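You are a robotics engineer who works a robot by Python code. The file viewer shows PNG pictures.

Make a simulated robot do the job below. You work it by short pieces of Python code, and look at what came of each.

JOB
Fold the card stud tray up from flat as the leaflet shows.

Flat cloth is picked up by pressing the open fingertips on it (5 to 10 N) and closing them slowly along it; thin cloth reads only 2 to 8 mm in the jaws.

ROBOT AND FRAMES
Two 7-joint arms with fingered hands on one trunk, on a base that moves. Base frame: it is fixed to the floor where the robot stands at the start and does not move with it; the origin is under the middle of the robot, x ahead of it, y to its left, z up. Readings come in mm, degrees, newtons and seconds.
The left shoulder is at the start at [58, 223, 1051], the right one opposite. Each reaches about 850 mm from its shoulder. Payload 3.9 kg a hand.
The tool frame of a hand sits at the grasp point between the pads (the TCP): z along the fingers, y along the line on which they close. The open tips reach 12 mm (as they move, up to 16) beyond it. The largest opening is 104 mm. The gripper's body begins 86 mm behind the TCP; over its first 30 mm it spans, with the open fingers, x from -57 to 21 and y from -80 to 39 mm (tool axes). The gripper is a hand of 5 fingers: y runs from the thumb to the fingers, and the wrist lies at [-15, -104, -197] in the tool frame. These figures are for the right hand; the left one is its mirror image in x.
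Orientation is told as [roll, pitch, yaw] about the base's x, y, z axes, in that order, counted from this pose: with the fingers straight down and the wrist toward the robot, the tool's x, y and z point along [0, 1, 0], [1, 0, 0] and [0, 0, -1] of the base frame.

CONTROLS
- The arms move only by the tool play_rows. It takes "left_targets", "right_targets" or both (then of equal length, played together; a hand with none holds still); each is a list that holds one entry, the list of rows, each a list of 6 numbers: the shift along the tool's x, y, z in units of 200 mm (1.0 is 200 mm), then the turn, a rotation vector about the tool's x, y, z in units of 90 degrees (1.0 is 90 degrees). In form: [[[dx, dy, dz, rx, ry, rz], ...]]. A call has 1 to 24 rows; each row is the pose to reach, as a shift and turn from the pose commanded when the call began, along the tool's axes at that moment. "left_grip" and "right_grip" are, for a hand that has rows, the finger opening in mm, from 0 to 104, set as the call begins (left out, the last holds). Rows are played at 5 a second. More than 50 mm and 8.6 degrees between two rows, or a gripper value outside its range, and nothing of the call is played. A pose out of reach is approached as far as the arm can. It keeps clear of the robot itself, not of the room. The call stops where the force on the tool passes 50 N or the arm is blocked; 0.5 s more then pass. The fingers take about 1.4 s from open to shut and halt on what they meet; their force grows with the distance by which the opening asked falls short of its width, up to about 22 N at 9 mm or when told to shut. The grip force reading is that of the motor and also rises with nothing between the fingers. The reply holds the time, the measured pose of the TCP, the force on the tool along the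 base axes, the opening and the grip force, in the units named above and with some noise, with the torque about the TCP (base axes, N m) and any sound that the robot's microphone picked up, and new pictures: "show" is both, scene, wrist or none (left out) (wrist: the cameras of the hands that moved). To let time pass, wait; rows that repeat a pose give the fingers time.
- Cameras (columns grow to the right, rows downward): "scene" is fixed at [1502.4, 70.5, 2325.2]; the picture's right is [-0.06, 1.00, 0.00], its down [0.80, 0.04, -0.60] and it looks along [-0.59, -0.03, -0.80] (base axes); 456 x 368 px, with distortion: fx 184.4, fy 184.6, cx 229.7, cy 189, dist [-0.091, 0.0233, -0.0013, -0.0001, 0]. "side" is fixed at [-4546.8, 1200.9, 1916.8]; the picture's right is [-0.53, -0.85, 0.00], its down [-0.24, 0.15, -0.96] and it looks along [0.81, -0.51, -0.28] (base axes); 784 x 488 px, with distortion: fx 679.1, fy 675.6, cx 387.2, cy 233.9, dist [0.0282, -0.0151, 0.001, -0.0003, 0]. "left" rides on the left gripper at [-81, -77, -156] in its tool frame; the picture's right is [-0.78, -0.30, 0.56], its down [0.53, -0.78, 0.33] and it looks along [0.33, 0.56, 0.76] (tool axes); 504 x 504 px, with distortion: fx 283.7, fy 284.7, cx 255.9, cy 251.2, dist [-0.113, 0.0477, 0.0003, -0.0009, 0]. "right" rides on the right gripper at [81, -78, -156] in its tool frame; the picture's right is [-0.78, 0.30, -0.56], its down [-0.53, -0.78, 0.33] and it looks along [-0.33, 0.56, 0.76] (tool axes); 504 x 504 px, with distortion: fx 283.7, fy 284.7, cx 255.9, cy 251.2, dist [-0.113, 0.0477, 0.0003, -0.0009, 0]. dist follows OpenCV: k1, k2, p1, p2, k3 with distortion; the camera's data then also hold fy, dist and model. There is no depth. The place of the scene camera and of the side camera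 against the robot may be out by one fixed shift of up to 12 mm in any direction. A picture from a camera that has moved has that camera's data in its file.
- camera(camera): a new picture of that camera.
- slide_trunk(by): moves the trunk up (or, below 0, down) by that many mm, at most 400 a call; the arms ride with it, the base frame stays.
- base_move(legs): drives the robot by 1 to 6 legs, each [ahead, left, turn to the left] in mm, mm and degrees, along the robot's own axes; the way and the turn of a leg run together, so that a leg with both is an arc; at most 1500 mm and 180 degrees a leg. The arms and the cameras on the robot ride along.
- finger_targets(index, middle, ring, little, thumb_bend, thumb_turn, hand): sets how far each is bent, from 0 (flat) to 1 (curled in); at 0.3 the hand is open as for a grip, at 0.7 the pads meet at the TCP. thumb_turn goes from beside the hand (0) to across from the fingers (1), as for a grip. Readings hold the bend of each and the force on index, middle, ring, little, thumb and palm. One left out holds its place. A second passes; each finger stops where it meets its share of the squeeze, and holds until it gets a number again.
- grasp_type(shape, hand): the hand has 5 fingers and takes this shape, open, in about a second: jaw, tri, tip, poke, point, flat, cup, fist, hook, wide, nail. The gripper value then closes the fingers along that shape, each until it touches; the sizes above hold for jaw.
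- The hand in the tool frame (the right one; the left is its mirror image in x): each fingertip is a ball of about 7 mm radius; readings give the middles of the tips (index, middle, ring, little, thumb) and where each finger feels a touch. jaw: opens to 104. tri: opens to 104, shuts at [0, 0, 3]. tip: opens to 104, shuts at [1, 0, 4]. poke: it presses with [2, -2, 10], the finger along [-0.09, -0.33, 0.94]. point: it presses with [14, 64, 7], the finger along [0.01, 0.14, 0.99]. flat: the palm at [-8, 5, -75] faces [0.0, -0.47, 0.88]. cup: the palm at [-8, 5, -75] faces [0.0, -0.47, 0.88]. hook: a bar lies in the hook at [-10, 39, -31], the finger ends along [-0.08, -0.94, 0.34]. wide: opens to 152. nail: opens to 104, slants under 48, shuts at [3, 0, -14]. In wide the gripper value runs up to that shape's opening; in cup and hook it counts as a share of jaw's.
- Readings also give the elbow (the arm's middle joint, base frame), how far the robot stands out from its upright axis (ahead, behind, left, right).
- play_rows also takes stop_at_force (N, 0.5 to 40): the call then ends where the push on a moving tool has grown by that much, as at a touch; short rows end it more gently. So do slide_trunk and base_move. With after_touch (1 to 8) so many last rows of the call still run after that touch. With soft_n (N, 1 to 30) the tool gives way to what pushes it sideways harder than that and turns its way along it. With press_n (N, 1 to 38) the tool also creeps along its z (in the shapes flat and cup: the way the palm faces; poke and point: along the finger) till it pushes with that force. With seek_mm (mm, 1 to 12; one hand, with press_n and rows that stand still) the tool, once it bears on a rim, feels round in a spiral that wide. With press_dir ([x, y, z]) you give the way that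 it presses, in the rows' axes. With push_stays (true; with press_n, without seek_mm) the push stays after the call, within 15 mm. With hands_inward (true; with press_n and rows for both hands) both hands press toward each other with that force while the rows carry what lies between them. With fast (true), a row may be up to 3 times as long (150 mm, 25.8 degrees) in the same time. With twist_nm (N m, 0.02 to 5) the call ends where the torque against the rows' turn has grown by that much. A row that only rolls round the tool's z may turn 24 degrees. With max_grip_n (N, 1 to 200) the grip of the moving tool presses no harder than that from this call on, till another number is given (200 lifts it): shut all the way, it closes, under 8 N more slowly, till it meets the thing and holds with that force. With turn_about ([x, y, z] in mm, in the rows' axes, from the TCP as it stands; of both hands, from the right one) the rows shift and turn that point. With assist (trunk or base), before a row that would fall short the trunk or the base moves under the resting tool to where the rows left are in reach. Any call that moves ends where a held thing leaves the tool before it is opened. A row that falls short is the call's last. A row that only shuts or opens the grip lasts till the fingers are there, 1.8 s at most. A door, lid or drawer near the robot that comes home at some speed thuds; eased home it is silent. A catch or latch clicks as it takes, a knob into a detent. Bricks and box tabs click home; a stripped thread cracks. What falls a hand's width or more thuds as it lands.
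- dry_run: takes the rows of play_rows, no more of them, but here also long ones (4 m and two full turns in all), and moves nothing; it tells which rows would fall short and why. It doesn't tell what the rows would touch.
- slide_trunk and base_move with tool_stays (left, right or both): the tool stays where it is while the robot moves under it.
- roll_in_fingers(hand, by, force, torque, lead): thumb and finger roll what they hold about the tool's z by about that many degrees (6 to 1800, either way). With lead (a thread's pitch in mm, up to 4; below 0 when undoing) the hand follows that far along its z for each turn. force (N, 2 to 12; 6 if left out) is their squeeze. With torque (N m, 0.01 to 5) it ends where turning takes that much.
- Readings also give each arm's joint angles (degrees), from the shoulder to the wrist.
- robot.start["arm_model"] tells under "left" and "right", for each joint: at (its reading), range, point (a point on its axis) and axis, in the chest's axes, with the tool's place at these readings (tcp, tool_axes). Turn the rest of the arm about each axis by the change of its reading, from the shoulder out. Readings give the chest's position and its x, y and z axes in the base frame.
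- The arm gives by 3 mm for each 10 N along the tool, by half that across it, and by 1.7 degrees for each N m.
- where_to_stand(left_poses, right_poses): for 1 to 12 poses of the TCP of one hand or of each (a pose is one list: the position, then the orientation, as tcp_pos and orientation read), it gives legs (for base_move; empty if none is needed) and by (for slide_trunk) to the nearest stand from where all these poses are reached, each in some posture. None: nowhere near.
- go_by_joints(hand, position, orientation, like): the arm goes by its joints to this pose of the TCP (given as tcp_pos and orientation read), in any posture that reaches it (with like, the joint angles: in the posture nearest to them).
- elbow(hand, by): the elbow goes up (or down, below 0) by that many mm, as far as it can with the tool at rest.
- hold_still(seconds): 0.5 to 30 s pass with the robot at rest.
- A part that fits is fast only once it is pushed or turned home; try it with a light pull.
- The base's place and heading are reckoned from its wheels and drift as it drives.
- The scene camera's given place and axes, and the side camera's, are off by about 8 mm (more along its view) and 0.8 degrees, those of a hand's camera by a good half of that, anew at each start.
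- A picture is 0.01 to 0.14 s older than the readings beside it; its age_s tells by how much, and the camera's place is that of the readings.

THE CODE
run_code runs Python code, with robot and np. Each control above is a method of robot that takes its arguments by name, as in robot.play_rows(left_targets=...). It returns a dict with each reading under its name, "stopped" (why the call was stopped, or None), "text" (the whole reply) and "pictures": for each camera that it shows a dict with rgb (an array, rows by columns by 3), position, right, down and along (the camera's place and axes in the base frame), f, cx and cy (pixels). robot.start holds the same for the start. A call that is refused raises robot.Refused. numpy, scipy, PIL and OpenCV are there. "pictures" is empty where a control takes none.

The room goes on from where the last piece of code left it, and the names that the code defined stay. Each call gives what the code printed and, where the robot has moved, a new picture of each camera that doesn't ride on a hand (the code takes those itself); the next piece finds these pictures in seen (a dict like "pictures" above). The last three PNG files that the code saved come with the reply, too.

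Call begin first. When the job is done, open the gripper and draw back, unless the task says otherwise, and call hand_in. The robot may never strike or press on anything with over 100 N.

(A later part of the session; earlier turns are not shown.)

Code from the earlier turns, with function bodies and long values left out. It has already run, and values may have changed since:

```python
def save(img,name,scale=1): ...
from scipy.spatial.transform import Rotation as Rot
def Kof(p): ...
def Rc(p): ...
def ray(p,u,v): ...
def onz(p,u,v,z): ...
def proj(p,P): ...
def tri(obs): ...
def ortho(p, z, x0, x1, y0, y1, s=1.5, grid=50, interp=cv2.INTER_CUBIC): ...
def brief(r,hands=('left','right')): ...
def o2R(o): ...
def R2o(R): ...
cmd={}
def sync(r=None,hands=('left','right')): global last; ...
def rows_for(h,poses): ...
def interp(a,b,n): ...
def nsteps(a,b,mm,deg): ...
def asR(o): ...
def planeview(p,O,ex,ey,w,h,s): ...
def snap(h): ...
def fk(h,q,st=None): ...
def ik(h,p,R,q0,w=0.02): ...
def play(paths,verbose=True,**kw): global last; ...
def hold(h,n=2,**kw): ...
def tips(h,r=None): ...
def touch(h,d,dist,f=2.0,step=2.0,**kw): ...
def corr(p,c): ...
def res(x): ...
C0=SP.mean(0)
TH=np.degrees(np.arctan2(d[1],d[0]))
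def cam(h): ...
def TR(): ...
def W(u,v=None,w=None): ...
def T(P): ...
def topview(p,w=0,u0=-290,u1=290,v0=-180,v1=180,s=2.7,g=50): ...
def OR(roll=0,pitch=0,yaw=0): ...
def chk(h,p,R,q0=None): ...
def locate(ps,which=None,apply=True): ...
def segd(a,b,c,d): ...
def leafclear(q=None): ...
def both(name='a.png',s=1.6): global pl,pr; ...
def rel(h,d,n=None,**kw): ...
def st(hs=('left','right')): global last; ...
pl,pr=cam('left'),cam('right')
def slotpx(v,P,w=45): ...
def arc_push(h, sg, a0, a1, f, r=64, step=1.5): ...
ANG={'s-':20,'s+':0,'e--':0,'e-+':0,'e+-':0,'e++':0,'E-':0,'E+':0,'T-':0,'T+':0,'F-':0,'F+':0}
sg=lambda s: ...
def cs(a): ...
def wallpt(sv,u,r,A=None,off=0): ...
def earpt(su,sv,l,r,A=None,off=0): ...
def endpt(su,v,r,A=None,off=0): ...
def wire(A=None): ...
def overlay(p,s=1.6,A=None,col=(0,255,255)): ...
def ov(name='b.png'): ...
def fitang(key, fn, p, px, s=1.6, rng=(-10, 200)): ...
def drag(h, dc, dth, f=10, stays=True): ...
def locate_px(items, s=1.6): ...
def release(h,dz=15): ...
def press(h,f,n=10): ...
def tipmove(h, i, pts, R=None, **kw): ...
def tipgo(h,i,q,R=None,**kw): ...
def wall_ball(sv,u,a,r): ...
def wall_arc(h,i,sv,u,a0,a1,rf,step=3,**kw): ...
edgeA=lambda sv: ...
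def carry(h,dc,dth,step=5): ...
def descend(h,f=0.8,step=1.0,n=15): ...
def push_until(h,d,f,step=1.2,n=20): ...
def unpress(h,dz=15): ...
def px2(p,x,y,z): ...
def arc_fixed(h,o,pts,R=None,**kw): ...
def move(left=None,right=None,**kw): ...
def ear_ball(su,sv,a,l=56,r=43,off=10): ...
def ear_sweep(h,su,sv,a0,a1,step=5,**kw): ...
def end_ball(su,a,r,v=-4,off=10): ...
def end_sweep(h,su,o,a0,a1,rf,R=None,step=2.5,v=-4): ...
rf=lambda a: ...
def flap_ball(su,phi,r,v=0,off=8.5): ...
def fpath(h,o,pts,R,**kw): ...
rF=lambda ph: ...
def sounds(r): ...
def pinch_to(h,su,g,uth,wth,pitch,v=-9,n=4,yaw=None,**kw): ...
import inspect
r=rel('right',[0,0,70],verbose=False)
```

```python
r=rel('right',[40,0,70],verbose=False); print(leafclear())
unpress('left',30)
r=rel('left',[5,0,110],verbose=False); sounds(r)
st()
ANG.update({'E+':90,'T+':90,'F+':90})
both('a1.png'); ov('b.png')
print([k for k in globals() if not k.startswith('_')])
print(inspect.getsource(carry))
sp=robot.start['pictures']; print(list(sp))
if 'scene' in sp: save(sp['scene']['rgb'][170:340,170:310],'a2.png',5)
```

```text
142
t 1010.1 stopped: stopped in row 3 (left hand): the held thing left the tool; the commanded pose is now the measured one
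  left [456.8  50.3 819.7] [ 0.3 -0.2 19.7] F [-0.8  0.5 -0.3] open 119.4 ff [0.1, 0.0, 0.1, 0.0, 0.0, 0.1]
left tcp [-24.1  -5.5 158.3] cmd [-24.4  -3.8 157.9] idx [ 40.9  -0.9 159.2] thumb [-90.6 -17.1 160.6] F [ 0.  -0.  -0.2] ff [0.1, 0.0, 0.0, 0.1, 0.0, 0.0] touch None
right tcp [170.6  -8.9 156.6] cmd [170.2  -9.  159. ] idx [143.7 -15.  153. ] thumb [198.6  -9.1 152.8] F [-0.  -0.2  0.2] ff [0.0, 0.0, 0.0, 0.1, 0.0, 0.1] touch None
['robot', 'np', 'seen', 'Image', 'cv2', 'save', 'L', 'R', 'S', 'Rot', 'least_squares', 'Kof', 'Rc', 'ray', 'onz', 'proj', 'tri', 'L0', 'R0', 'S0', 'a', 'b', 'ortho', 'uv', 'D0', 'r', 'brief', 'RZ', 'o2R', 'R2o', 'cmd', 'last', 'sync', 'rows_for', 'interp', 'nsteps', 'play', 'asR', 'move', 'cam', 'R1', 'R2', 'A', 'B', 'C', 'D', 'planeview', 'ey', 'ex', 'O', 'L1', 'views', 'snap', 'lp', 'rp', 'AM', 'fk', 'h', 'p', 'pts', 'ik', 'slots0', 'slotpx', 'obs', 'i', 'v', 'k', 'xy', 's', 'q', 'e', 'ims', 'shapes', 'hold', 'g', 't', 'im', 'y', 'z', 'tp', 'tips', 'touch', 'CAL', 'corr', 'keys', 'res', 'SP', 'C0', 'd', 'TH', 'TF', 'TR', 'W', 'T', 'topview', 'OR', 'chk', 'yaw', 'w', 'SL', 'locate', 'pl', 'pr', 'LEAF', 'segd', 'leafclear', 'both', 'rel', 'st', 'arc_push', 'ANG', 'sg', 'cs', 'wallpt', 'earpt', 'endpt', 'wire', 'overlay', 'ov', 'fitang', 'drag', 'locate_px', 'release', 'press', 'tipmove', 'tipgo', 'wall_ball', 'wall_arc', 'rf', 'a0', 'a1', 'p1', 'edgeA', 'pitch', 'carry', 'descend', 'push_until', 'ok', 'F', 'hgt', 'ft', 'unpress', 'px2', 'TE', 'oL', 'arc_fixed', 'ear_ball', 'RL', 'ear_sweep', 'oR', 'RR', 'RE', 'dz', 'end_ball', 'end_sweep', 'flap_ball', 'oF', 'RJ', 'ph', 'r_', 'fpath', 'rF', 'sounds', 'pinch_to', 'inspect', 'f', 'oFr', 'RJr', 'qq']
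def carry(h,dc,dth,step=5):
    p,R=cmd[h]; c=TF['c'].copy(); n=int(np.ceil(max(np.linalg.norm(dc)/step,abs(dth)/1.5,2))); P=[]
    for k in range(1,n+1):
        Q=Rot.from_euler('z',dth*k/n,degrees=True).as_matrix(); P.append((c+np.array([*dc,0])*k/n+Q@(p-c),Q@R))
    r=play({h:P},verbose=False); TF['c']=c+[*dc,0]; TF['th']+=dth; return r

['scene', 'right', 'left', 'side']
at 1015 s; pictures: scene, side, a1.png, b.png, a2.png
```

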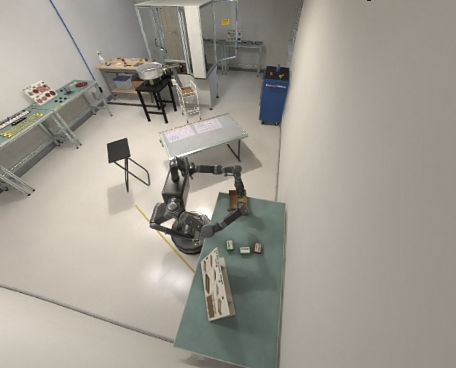

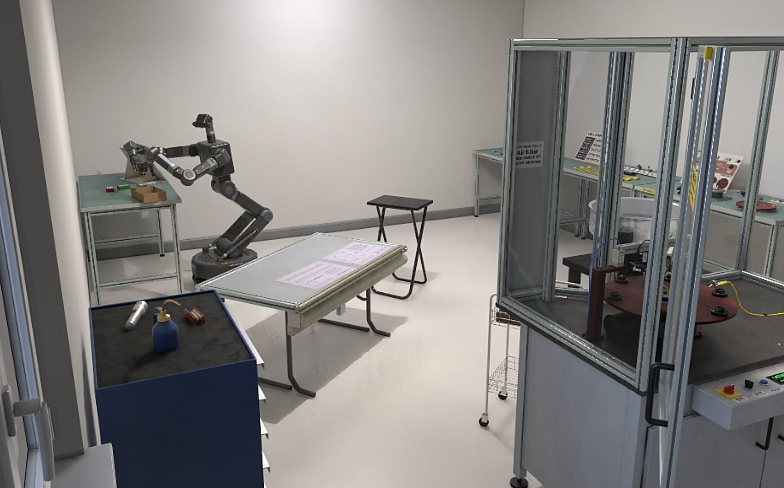

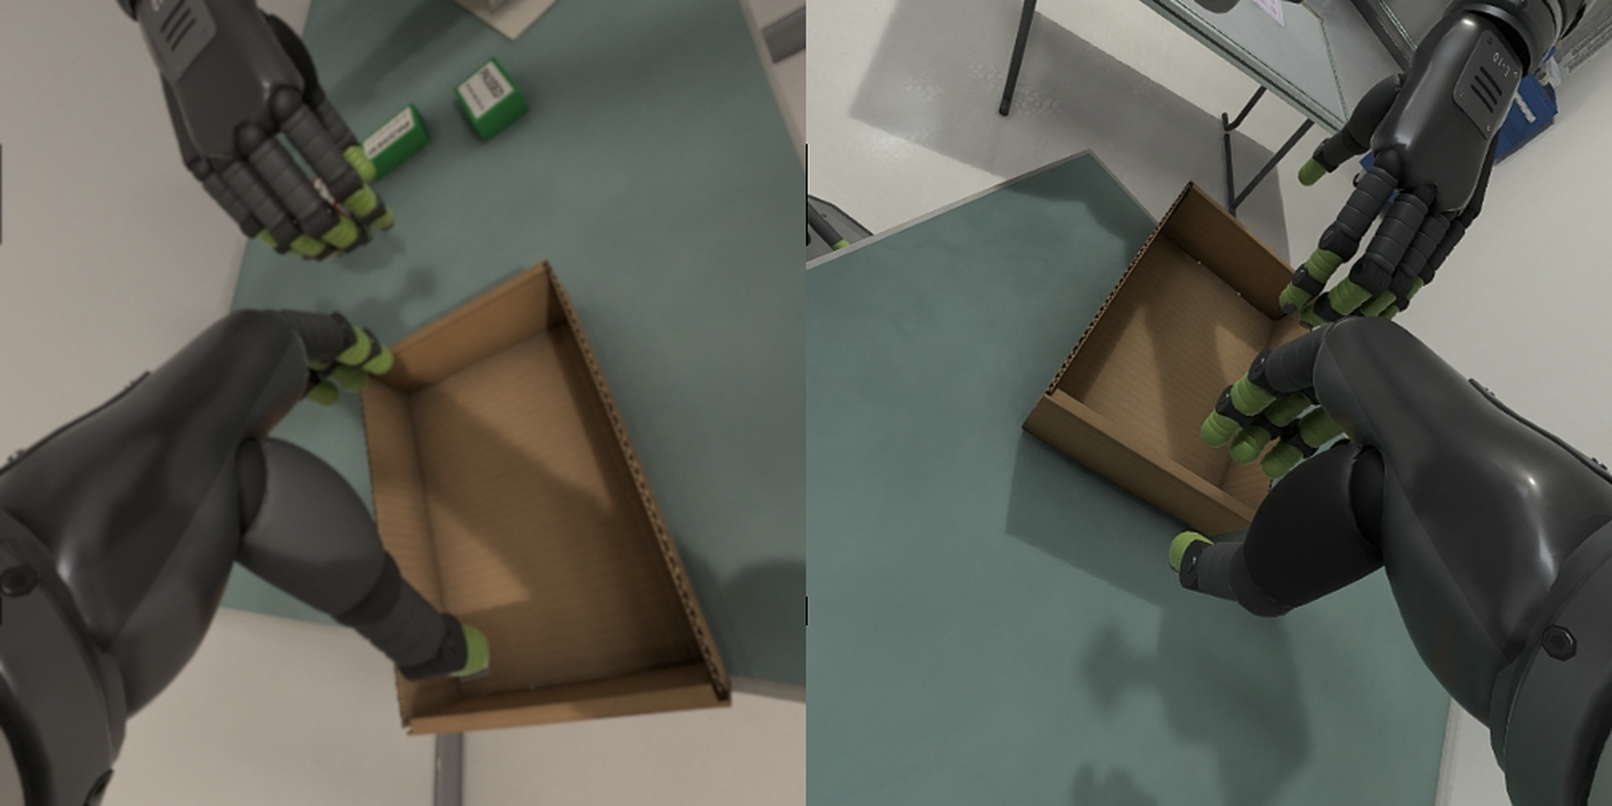

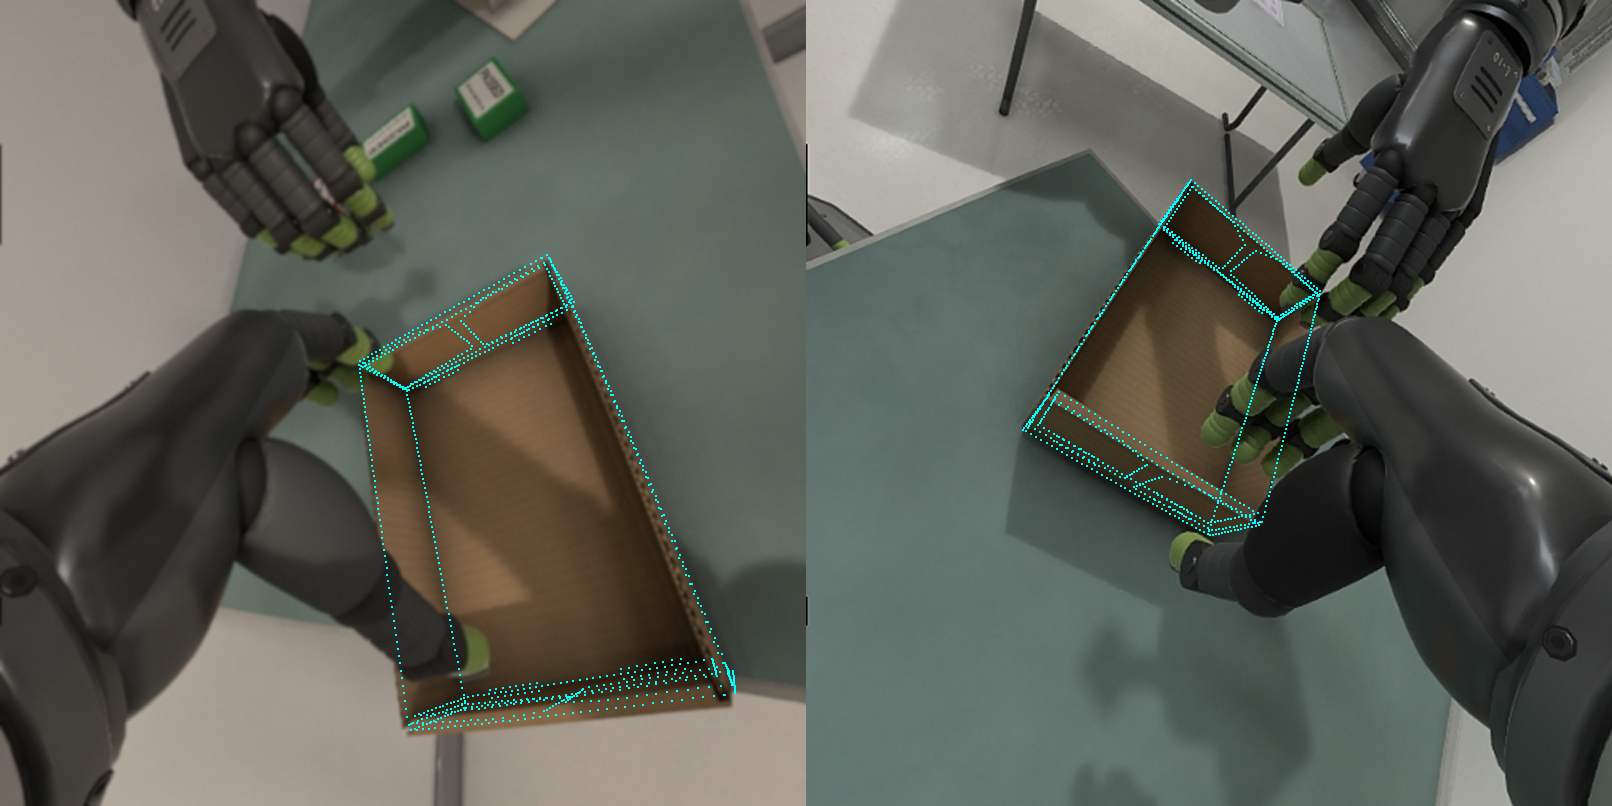

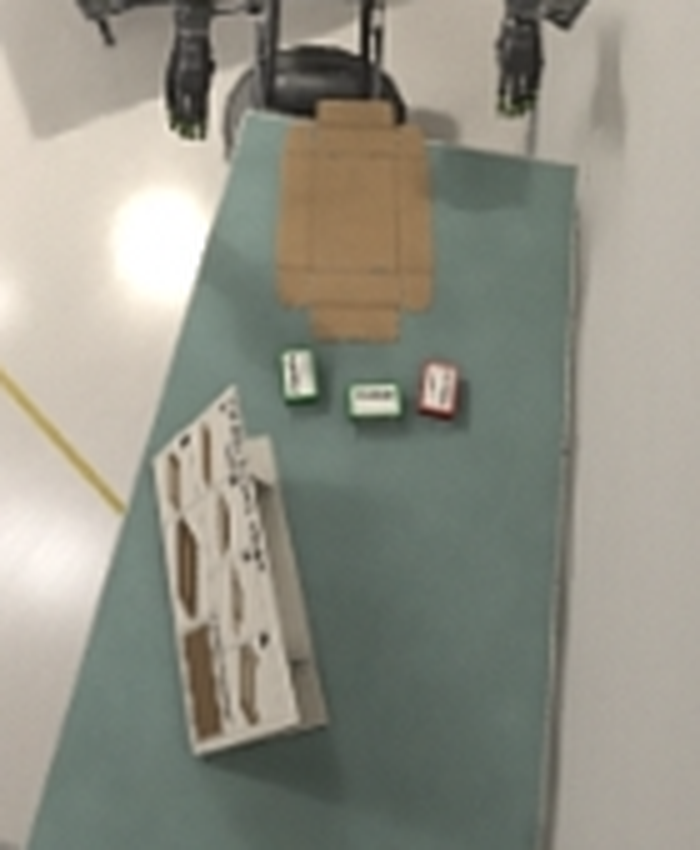

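```python
print(C0,TH)
s0=robot.start['pictures']['scene']
def px0(x,y): return onz(s0,(170+x/5,170+y/5),803)
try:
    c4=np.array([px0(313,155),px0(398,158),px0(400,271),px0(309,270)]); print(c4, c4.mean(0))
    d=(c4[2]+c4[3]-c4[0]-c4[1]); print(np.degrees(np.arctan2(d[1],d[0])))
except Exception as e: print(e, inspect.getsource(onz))
r=move(right=(W(215,-9,200),OR(0,0,180)),verbose=False); print(leafclear())
r=robot.grasp_type(shape='jaw',hand='left'); last=r
r=move(left=(W(-126,-7,120),OR(0,0,0)),verbose=False,left_grip=40); print(r['stopped'])
r=move(left=(W(-125,-7,36),OR(0,0,0)),mm=15,verbose=False); print(r['stopped'])
st(['left'])
both('a1.png')
```

```text
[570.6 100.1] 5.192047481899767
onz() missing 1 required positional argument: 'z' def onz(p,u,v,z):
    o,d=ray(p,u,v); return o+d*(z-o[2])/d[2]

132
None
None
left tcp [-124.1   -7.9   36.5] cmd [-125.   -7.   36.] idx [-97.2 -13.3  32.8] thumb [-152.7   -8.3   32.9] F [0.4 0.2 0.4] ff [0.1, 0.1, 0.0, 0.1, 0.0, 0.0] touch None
at 1022 s; pictures: scene, side, a1.png
```

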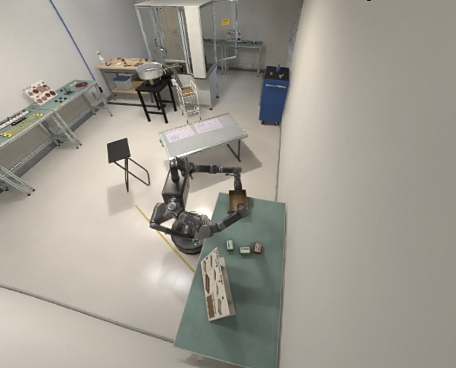

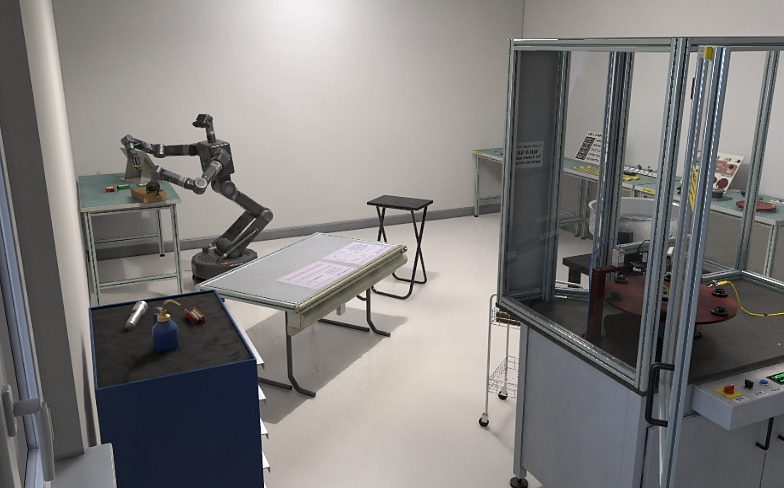

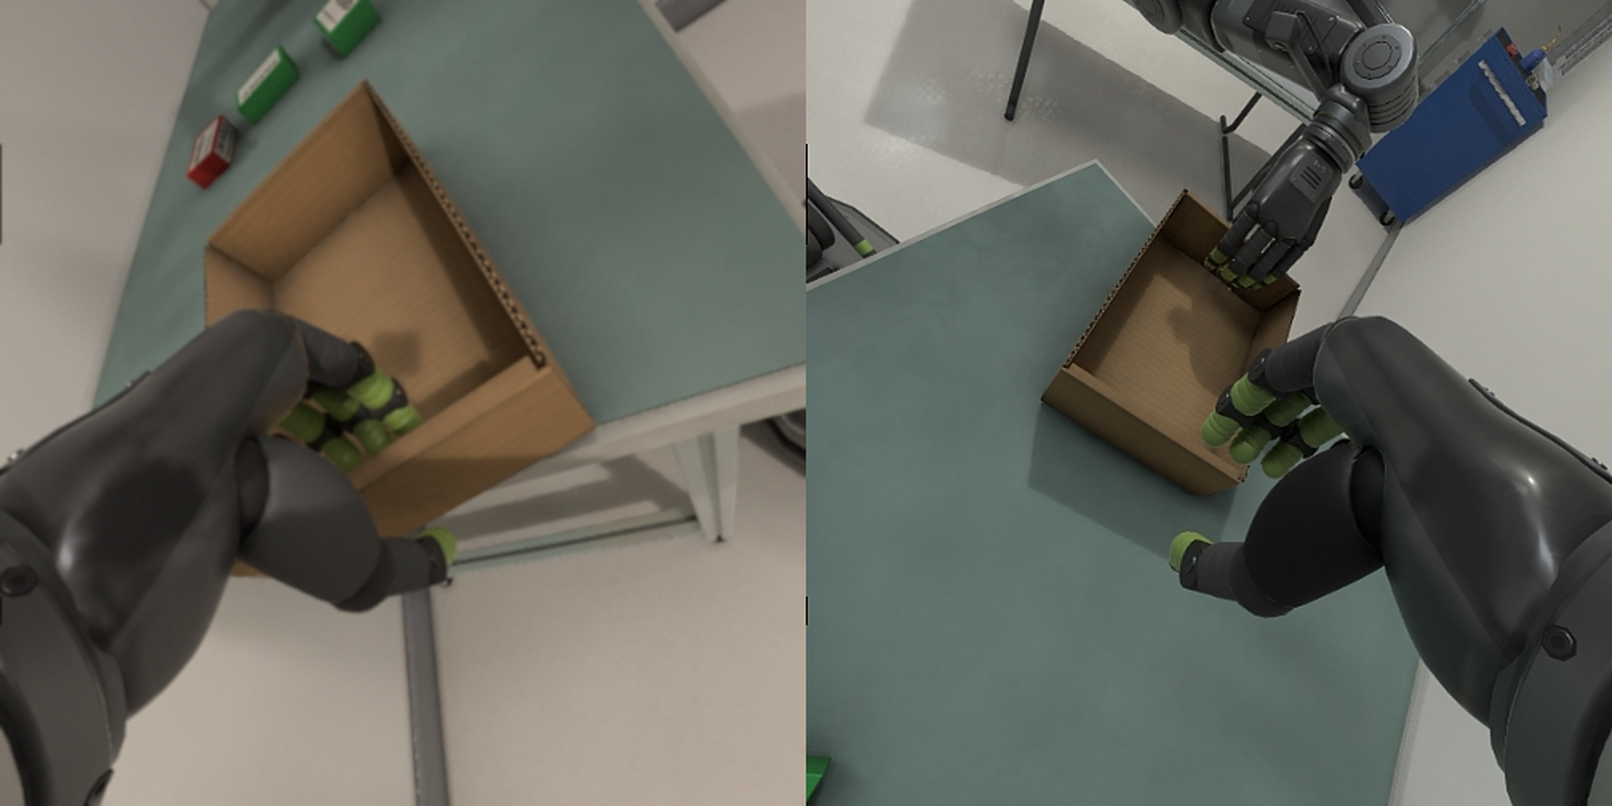

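```python
r=hold('left',8,left_grip=0,max_grip_n=7); sounds(r); r=st(['left']); print(r['left_opening'])
r=carry('left',[44,20],-2.5); sounds(r); print(r['stopped']); r=st(['left'])
if np.linalg.norm(r['left_mean force'])<8:
    r=carry('left',[43,20],-2.5); sounds(r); print(r['stopped']); r=st(['left'])
both('a1.png'); ov('b.png')
```

```text
left tcp [-124.2   -8.1   36.5] cmd [-125.   -7.   36.] idx [-117.7  -13.9   32.2] thumb [-138.9   -7.8   33.9] F [0.  0.1 1.3] ff [3.9, 0.8, 0.8, 1.6, 7.2, 0.1] touch [[-6.0, 1.6, 4.7], [11.4, 0.3, 3.0], [27.0, -0.7, 0.5], [42.4, -1.2, -12.0], [-0.2, -8.5, 3.3]]
4.6
None
left tcp [-124.5   -8.2   35.1] cmd [-125.   -7.   36.] idx [-118.1  -13.9   30.8] thumb [-137.9   -8.3   32.3] F [ 0.3  0.2 -0.1] ff [4.7, 0.7, 1.3, 0.1, 6.7, 0.0] touch [[-5.7, 0.8, 4.0], [11.4, -1.0, 4.1], [28.4, -0.8, 0.8], None, [0.8, -9.4, 2.7]]
None
left tcp [-125.2   -7.4   37.2] cmd [-125.   -7.   36.] idx [-118.8  -13.2   32.9] thumb [-139.1   -6.9   34.3] F [0.7 0.4 0.4] ff [4.8, 0.8, 1.5, 0.2, 6.6, 0.1] touch [[-5.8, 0.9, 3.7], [10.7, 0.1, 4.9], [28.3, -1.4, 0.9], None, [0.6, -8.9, 3.6]]
at 1033 s; pictures: scene, side, a1.png, b.png
```

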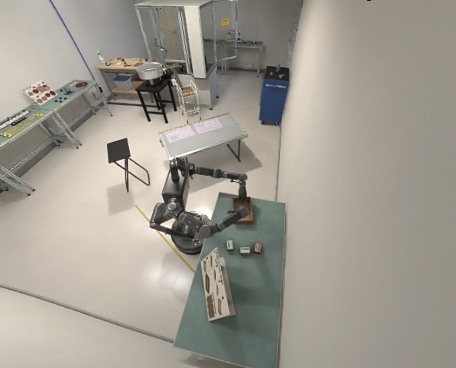

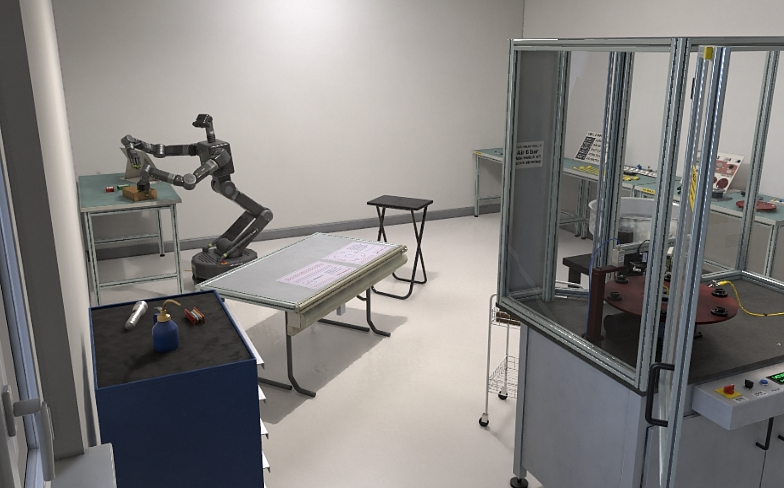

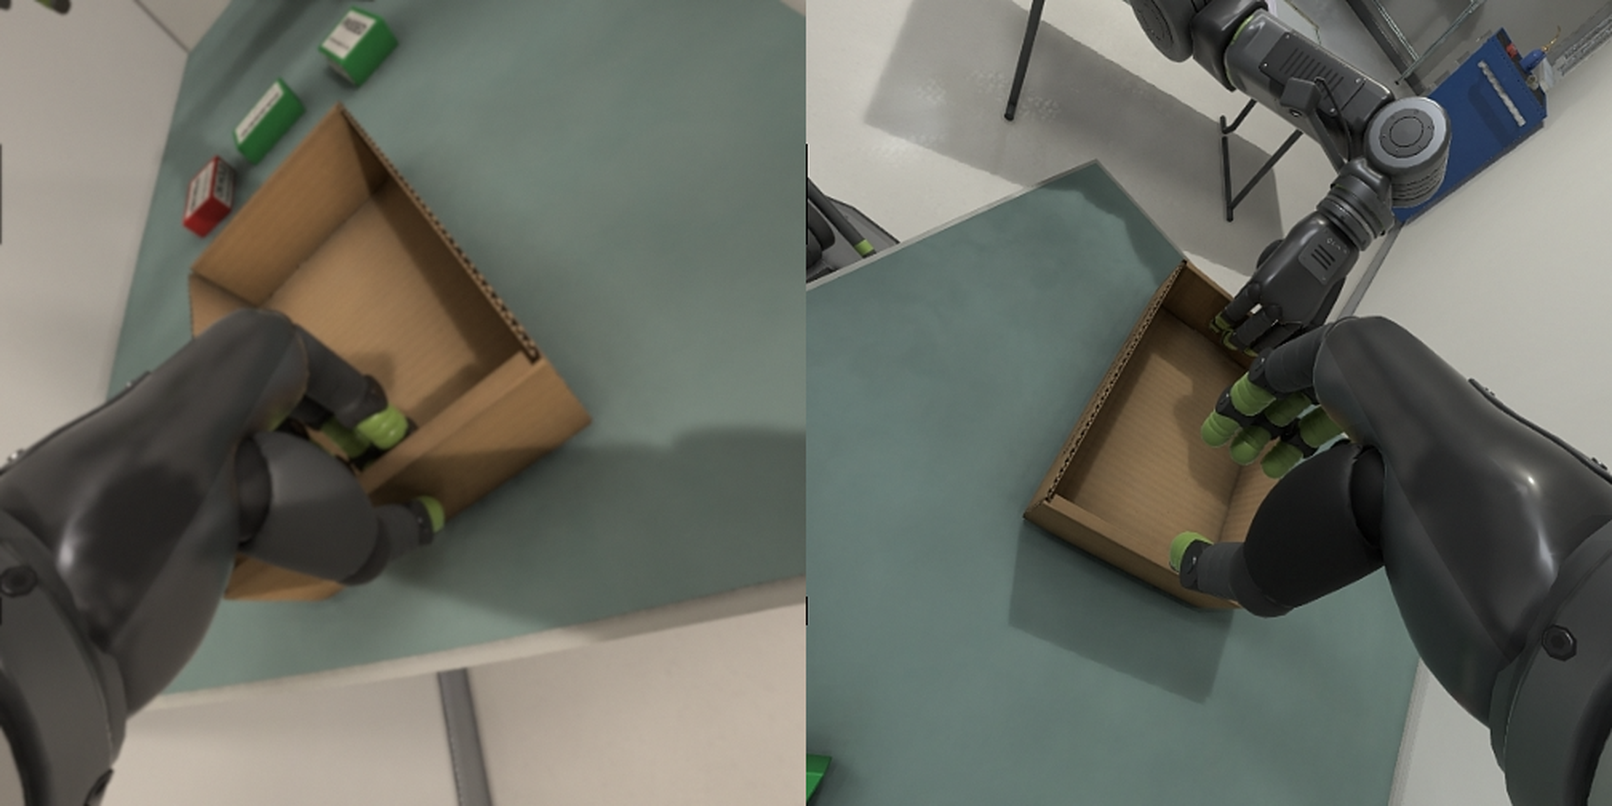

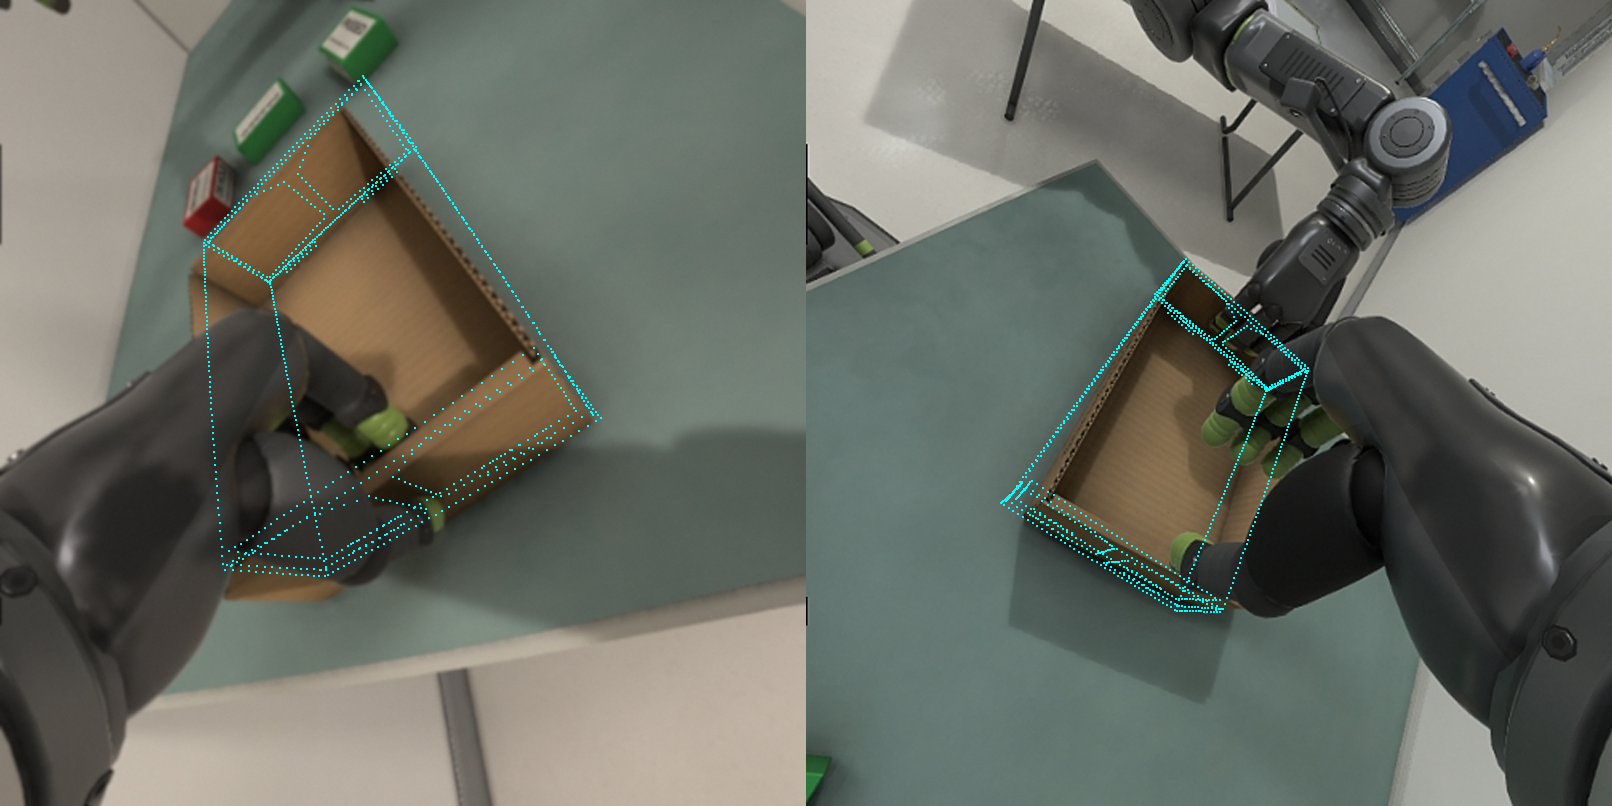

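```python
p,R_=cmd['left']
P=[(p+np.array([3,0,0])*k/5,Rot.from_euler('z',-5*k/5,degrees=True).as_matrix()@R_) for k in range(1,6)]
r=play({'left':P},verbose=False); sounds(r); st(['left'])
r=hold('left',5,left_grip=44,max_grip_n=200); sounds(r); st(['left'])
r=rel('left',[0,0,90],verbose=False); sounds(r)
r=move(left=(W(-110,-5,170),OR(0,0,5)),verbose=False); sounds(r)
st()
both('a1.png'); ov('b.png')
```

```text
left tcp [-120.6   -8.8   37. ] cmd [-122.    -7.3   36. ] idx [-114.2  -15.2   32.6] thumb [-134.2   -7.2   34.2] F [-0.1 -0.3  0.3] ff [5.2, 0.5, 0.5, 0.0, 6.7, 0.0] touch [[-6.9, 2.1, 4.6], [10.3, 0.3, 3.9], [27.2, -1.6, -0.5], None, [1.5, -9.1, 2.8]]
left tcp [-120.6   -8.8   36.8] cmd [-122.    -7.3   36. ] idx [-92.  -17.6  33.1] thumb [-150.4   -7.1   33.4] F [ 0.2 -0.2  0.1] ff [0.0, 0.1, 0.0, 0.0, 0.0, 0.0] touch None
left tcp [-109.6   -7.8  170. ] cmd [-110.   -5.  170.] idx [-79.9 -11.5 166.2] thumb [-139.2  -11.2  166.6] F [-0.1  0.4 -0.1] ff [0.1, 0.0, 0.1, 0.0, 0.0, 0.0] touch None
right tcp [125.2 -24.3 197.9] cmd [124.7 -22.1 200. ] idx [ 98.9 -32.7 194.3] thumb [153.1 -22.  194.1] F [-0.1  0.  -0.1] ff [0.1, 0.0, 0.0, 0.0, 0.0, 0.1] touch None
at 1041 s; pictures: scene, side, a1.png, b.png
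```

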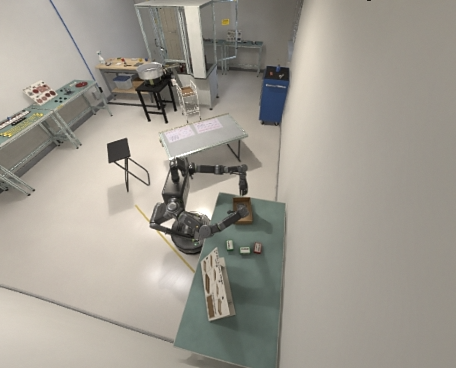

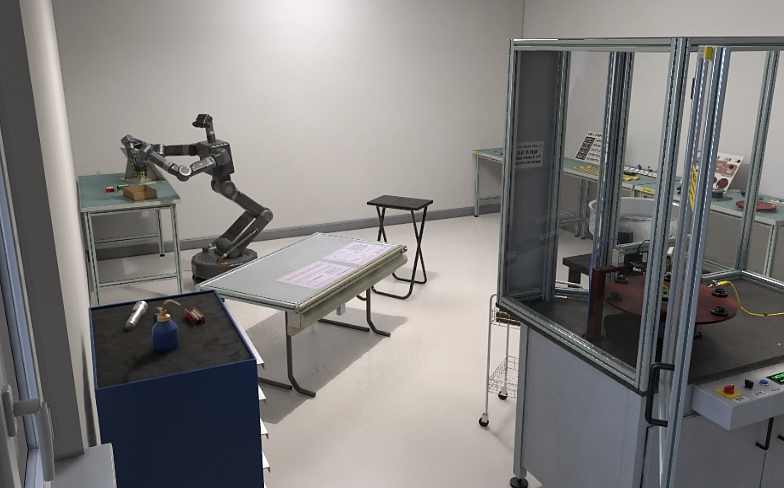

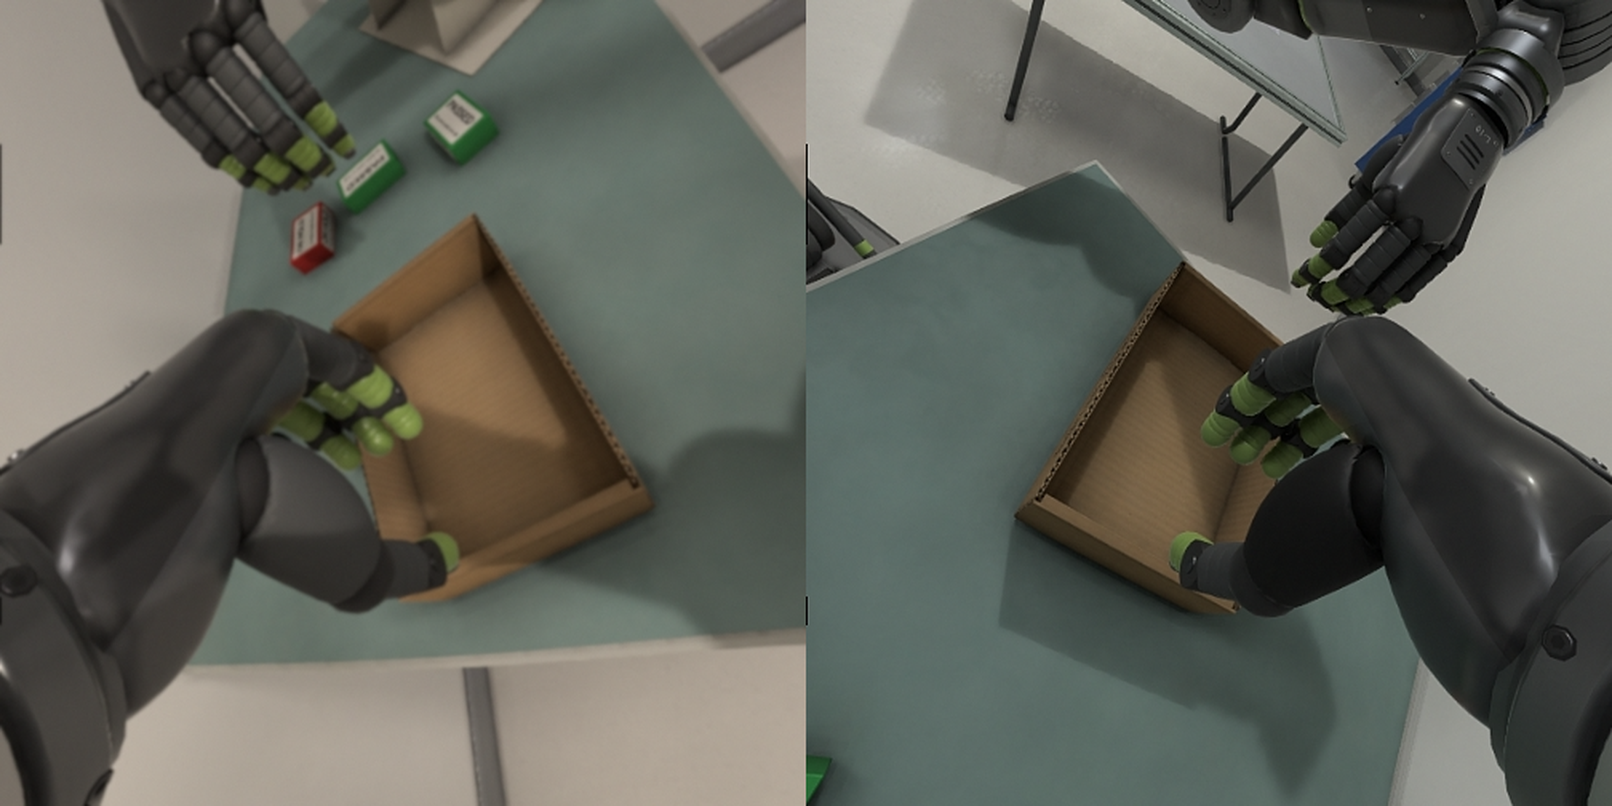

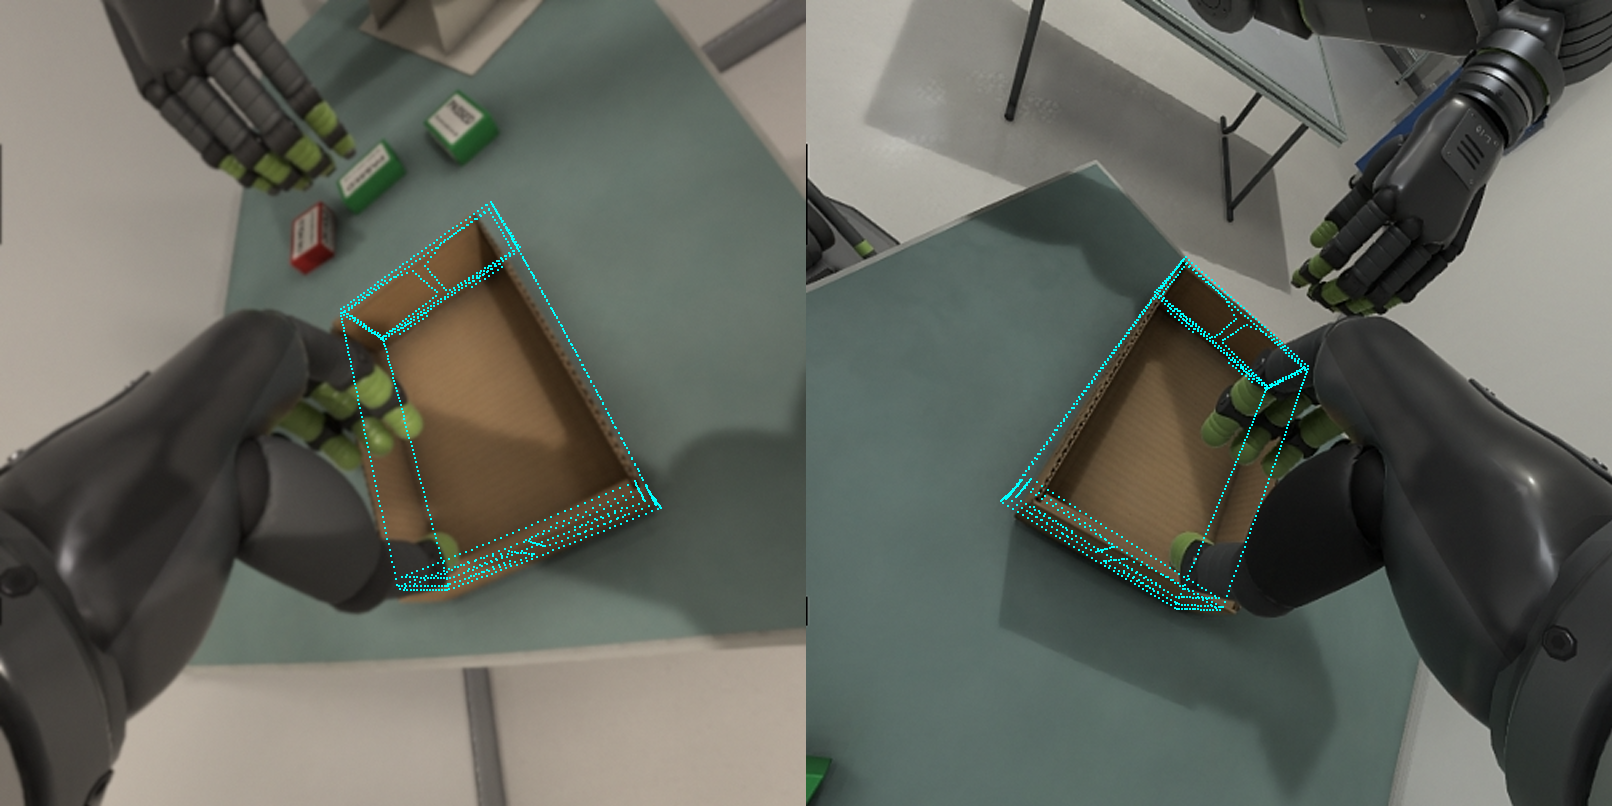

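```python
r=move(left=(W(-220,-30,190),OR(0,0,5)),verbose=False)
r=move(right=(W(-10,5,95),OR(0,0,175)),verbose=False); print(r['stopped'])
st(['right']); p1=cam('right')
r=move(right=(W(130,-60,210),OR(0,0,170)),verbose=False); print(r['stopped'],leafclear())
r=move(left=(W(-110,-5,150),OR(0,0,5)),verbose=False)
r=move(left=(W(-5,5,90),OR(0,0,5)),verbose=False); print(r['stopped'])
st(['left']); p2=cam('left')
save(np.hstack([p1['rgb'],p2['rgb']]),'a1.png',1.6)
def br(im): return (255*(im/255.)**0.6).astype(np.uint8)
save(br(p1['rgb'][100:330,150:420]),'a2.png',4)
save(br(p2['rgb'][60:290,110:380]),'a3.png',4)
```

```text
None
right tcp [-11.1   3.2  94. ] cmd [-10.   5.  95.] idx [-38.5  -0.5  90.3] thumb [16.8  0.5 90.3] F [ 0.5  0.3 -0.6] ff [0.0, 0.0, 0.1, 0.1, 0.0, 0.0] touch None
None 122
None
left tcp [-3.3  3.1 88.9] cmd [-5.  5. 90.] idx [26.5 -0.7 85.1] thumb [-32.9  -0.4  85.6] F [ 0.1 -0.1  0. ] ff [0.0, 0.1, 0.1, 0.1, 0.0, 0.0] touch None
at 1050 s; pictures: scene, side, a1.png, a2.png, a3.png
```

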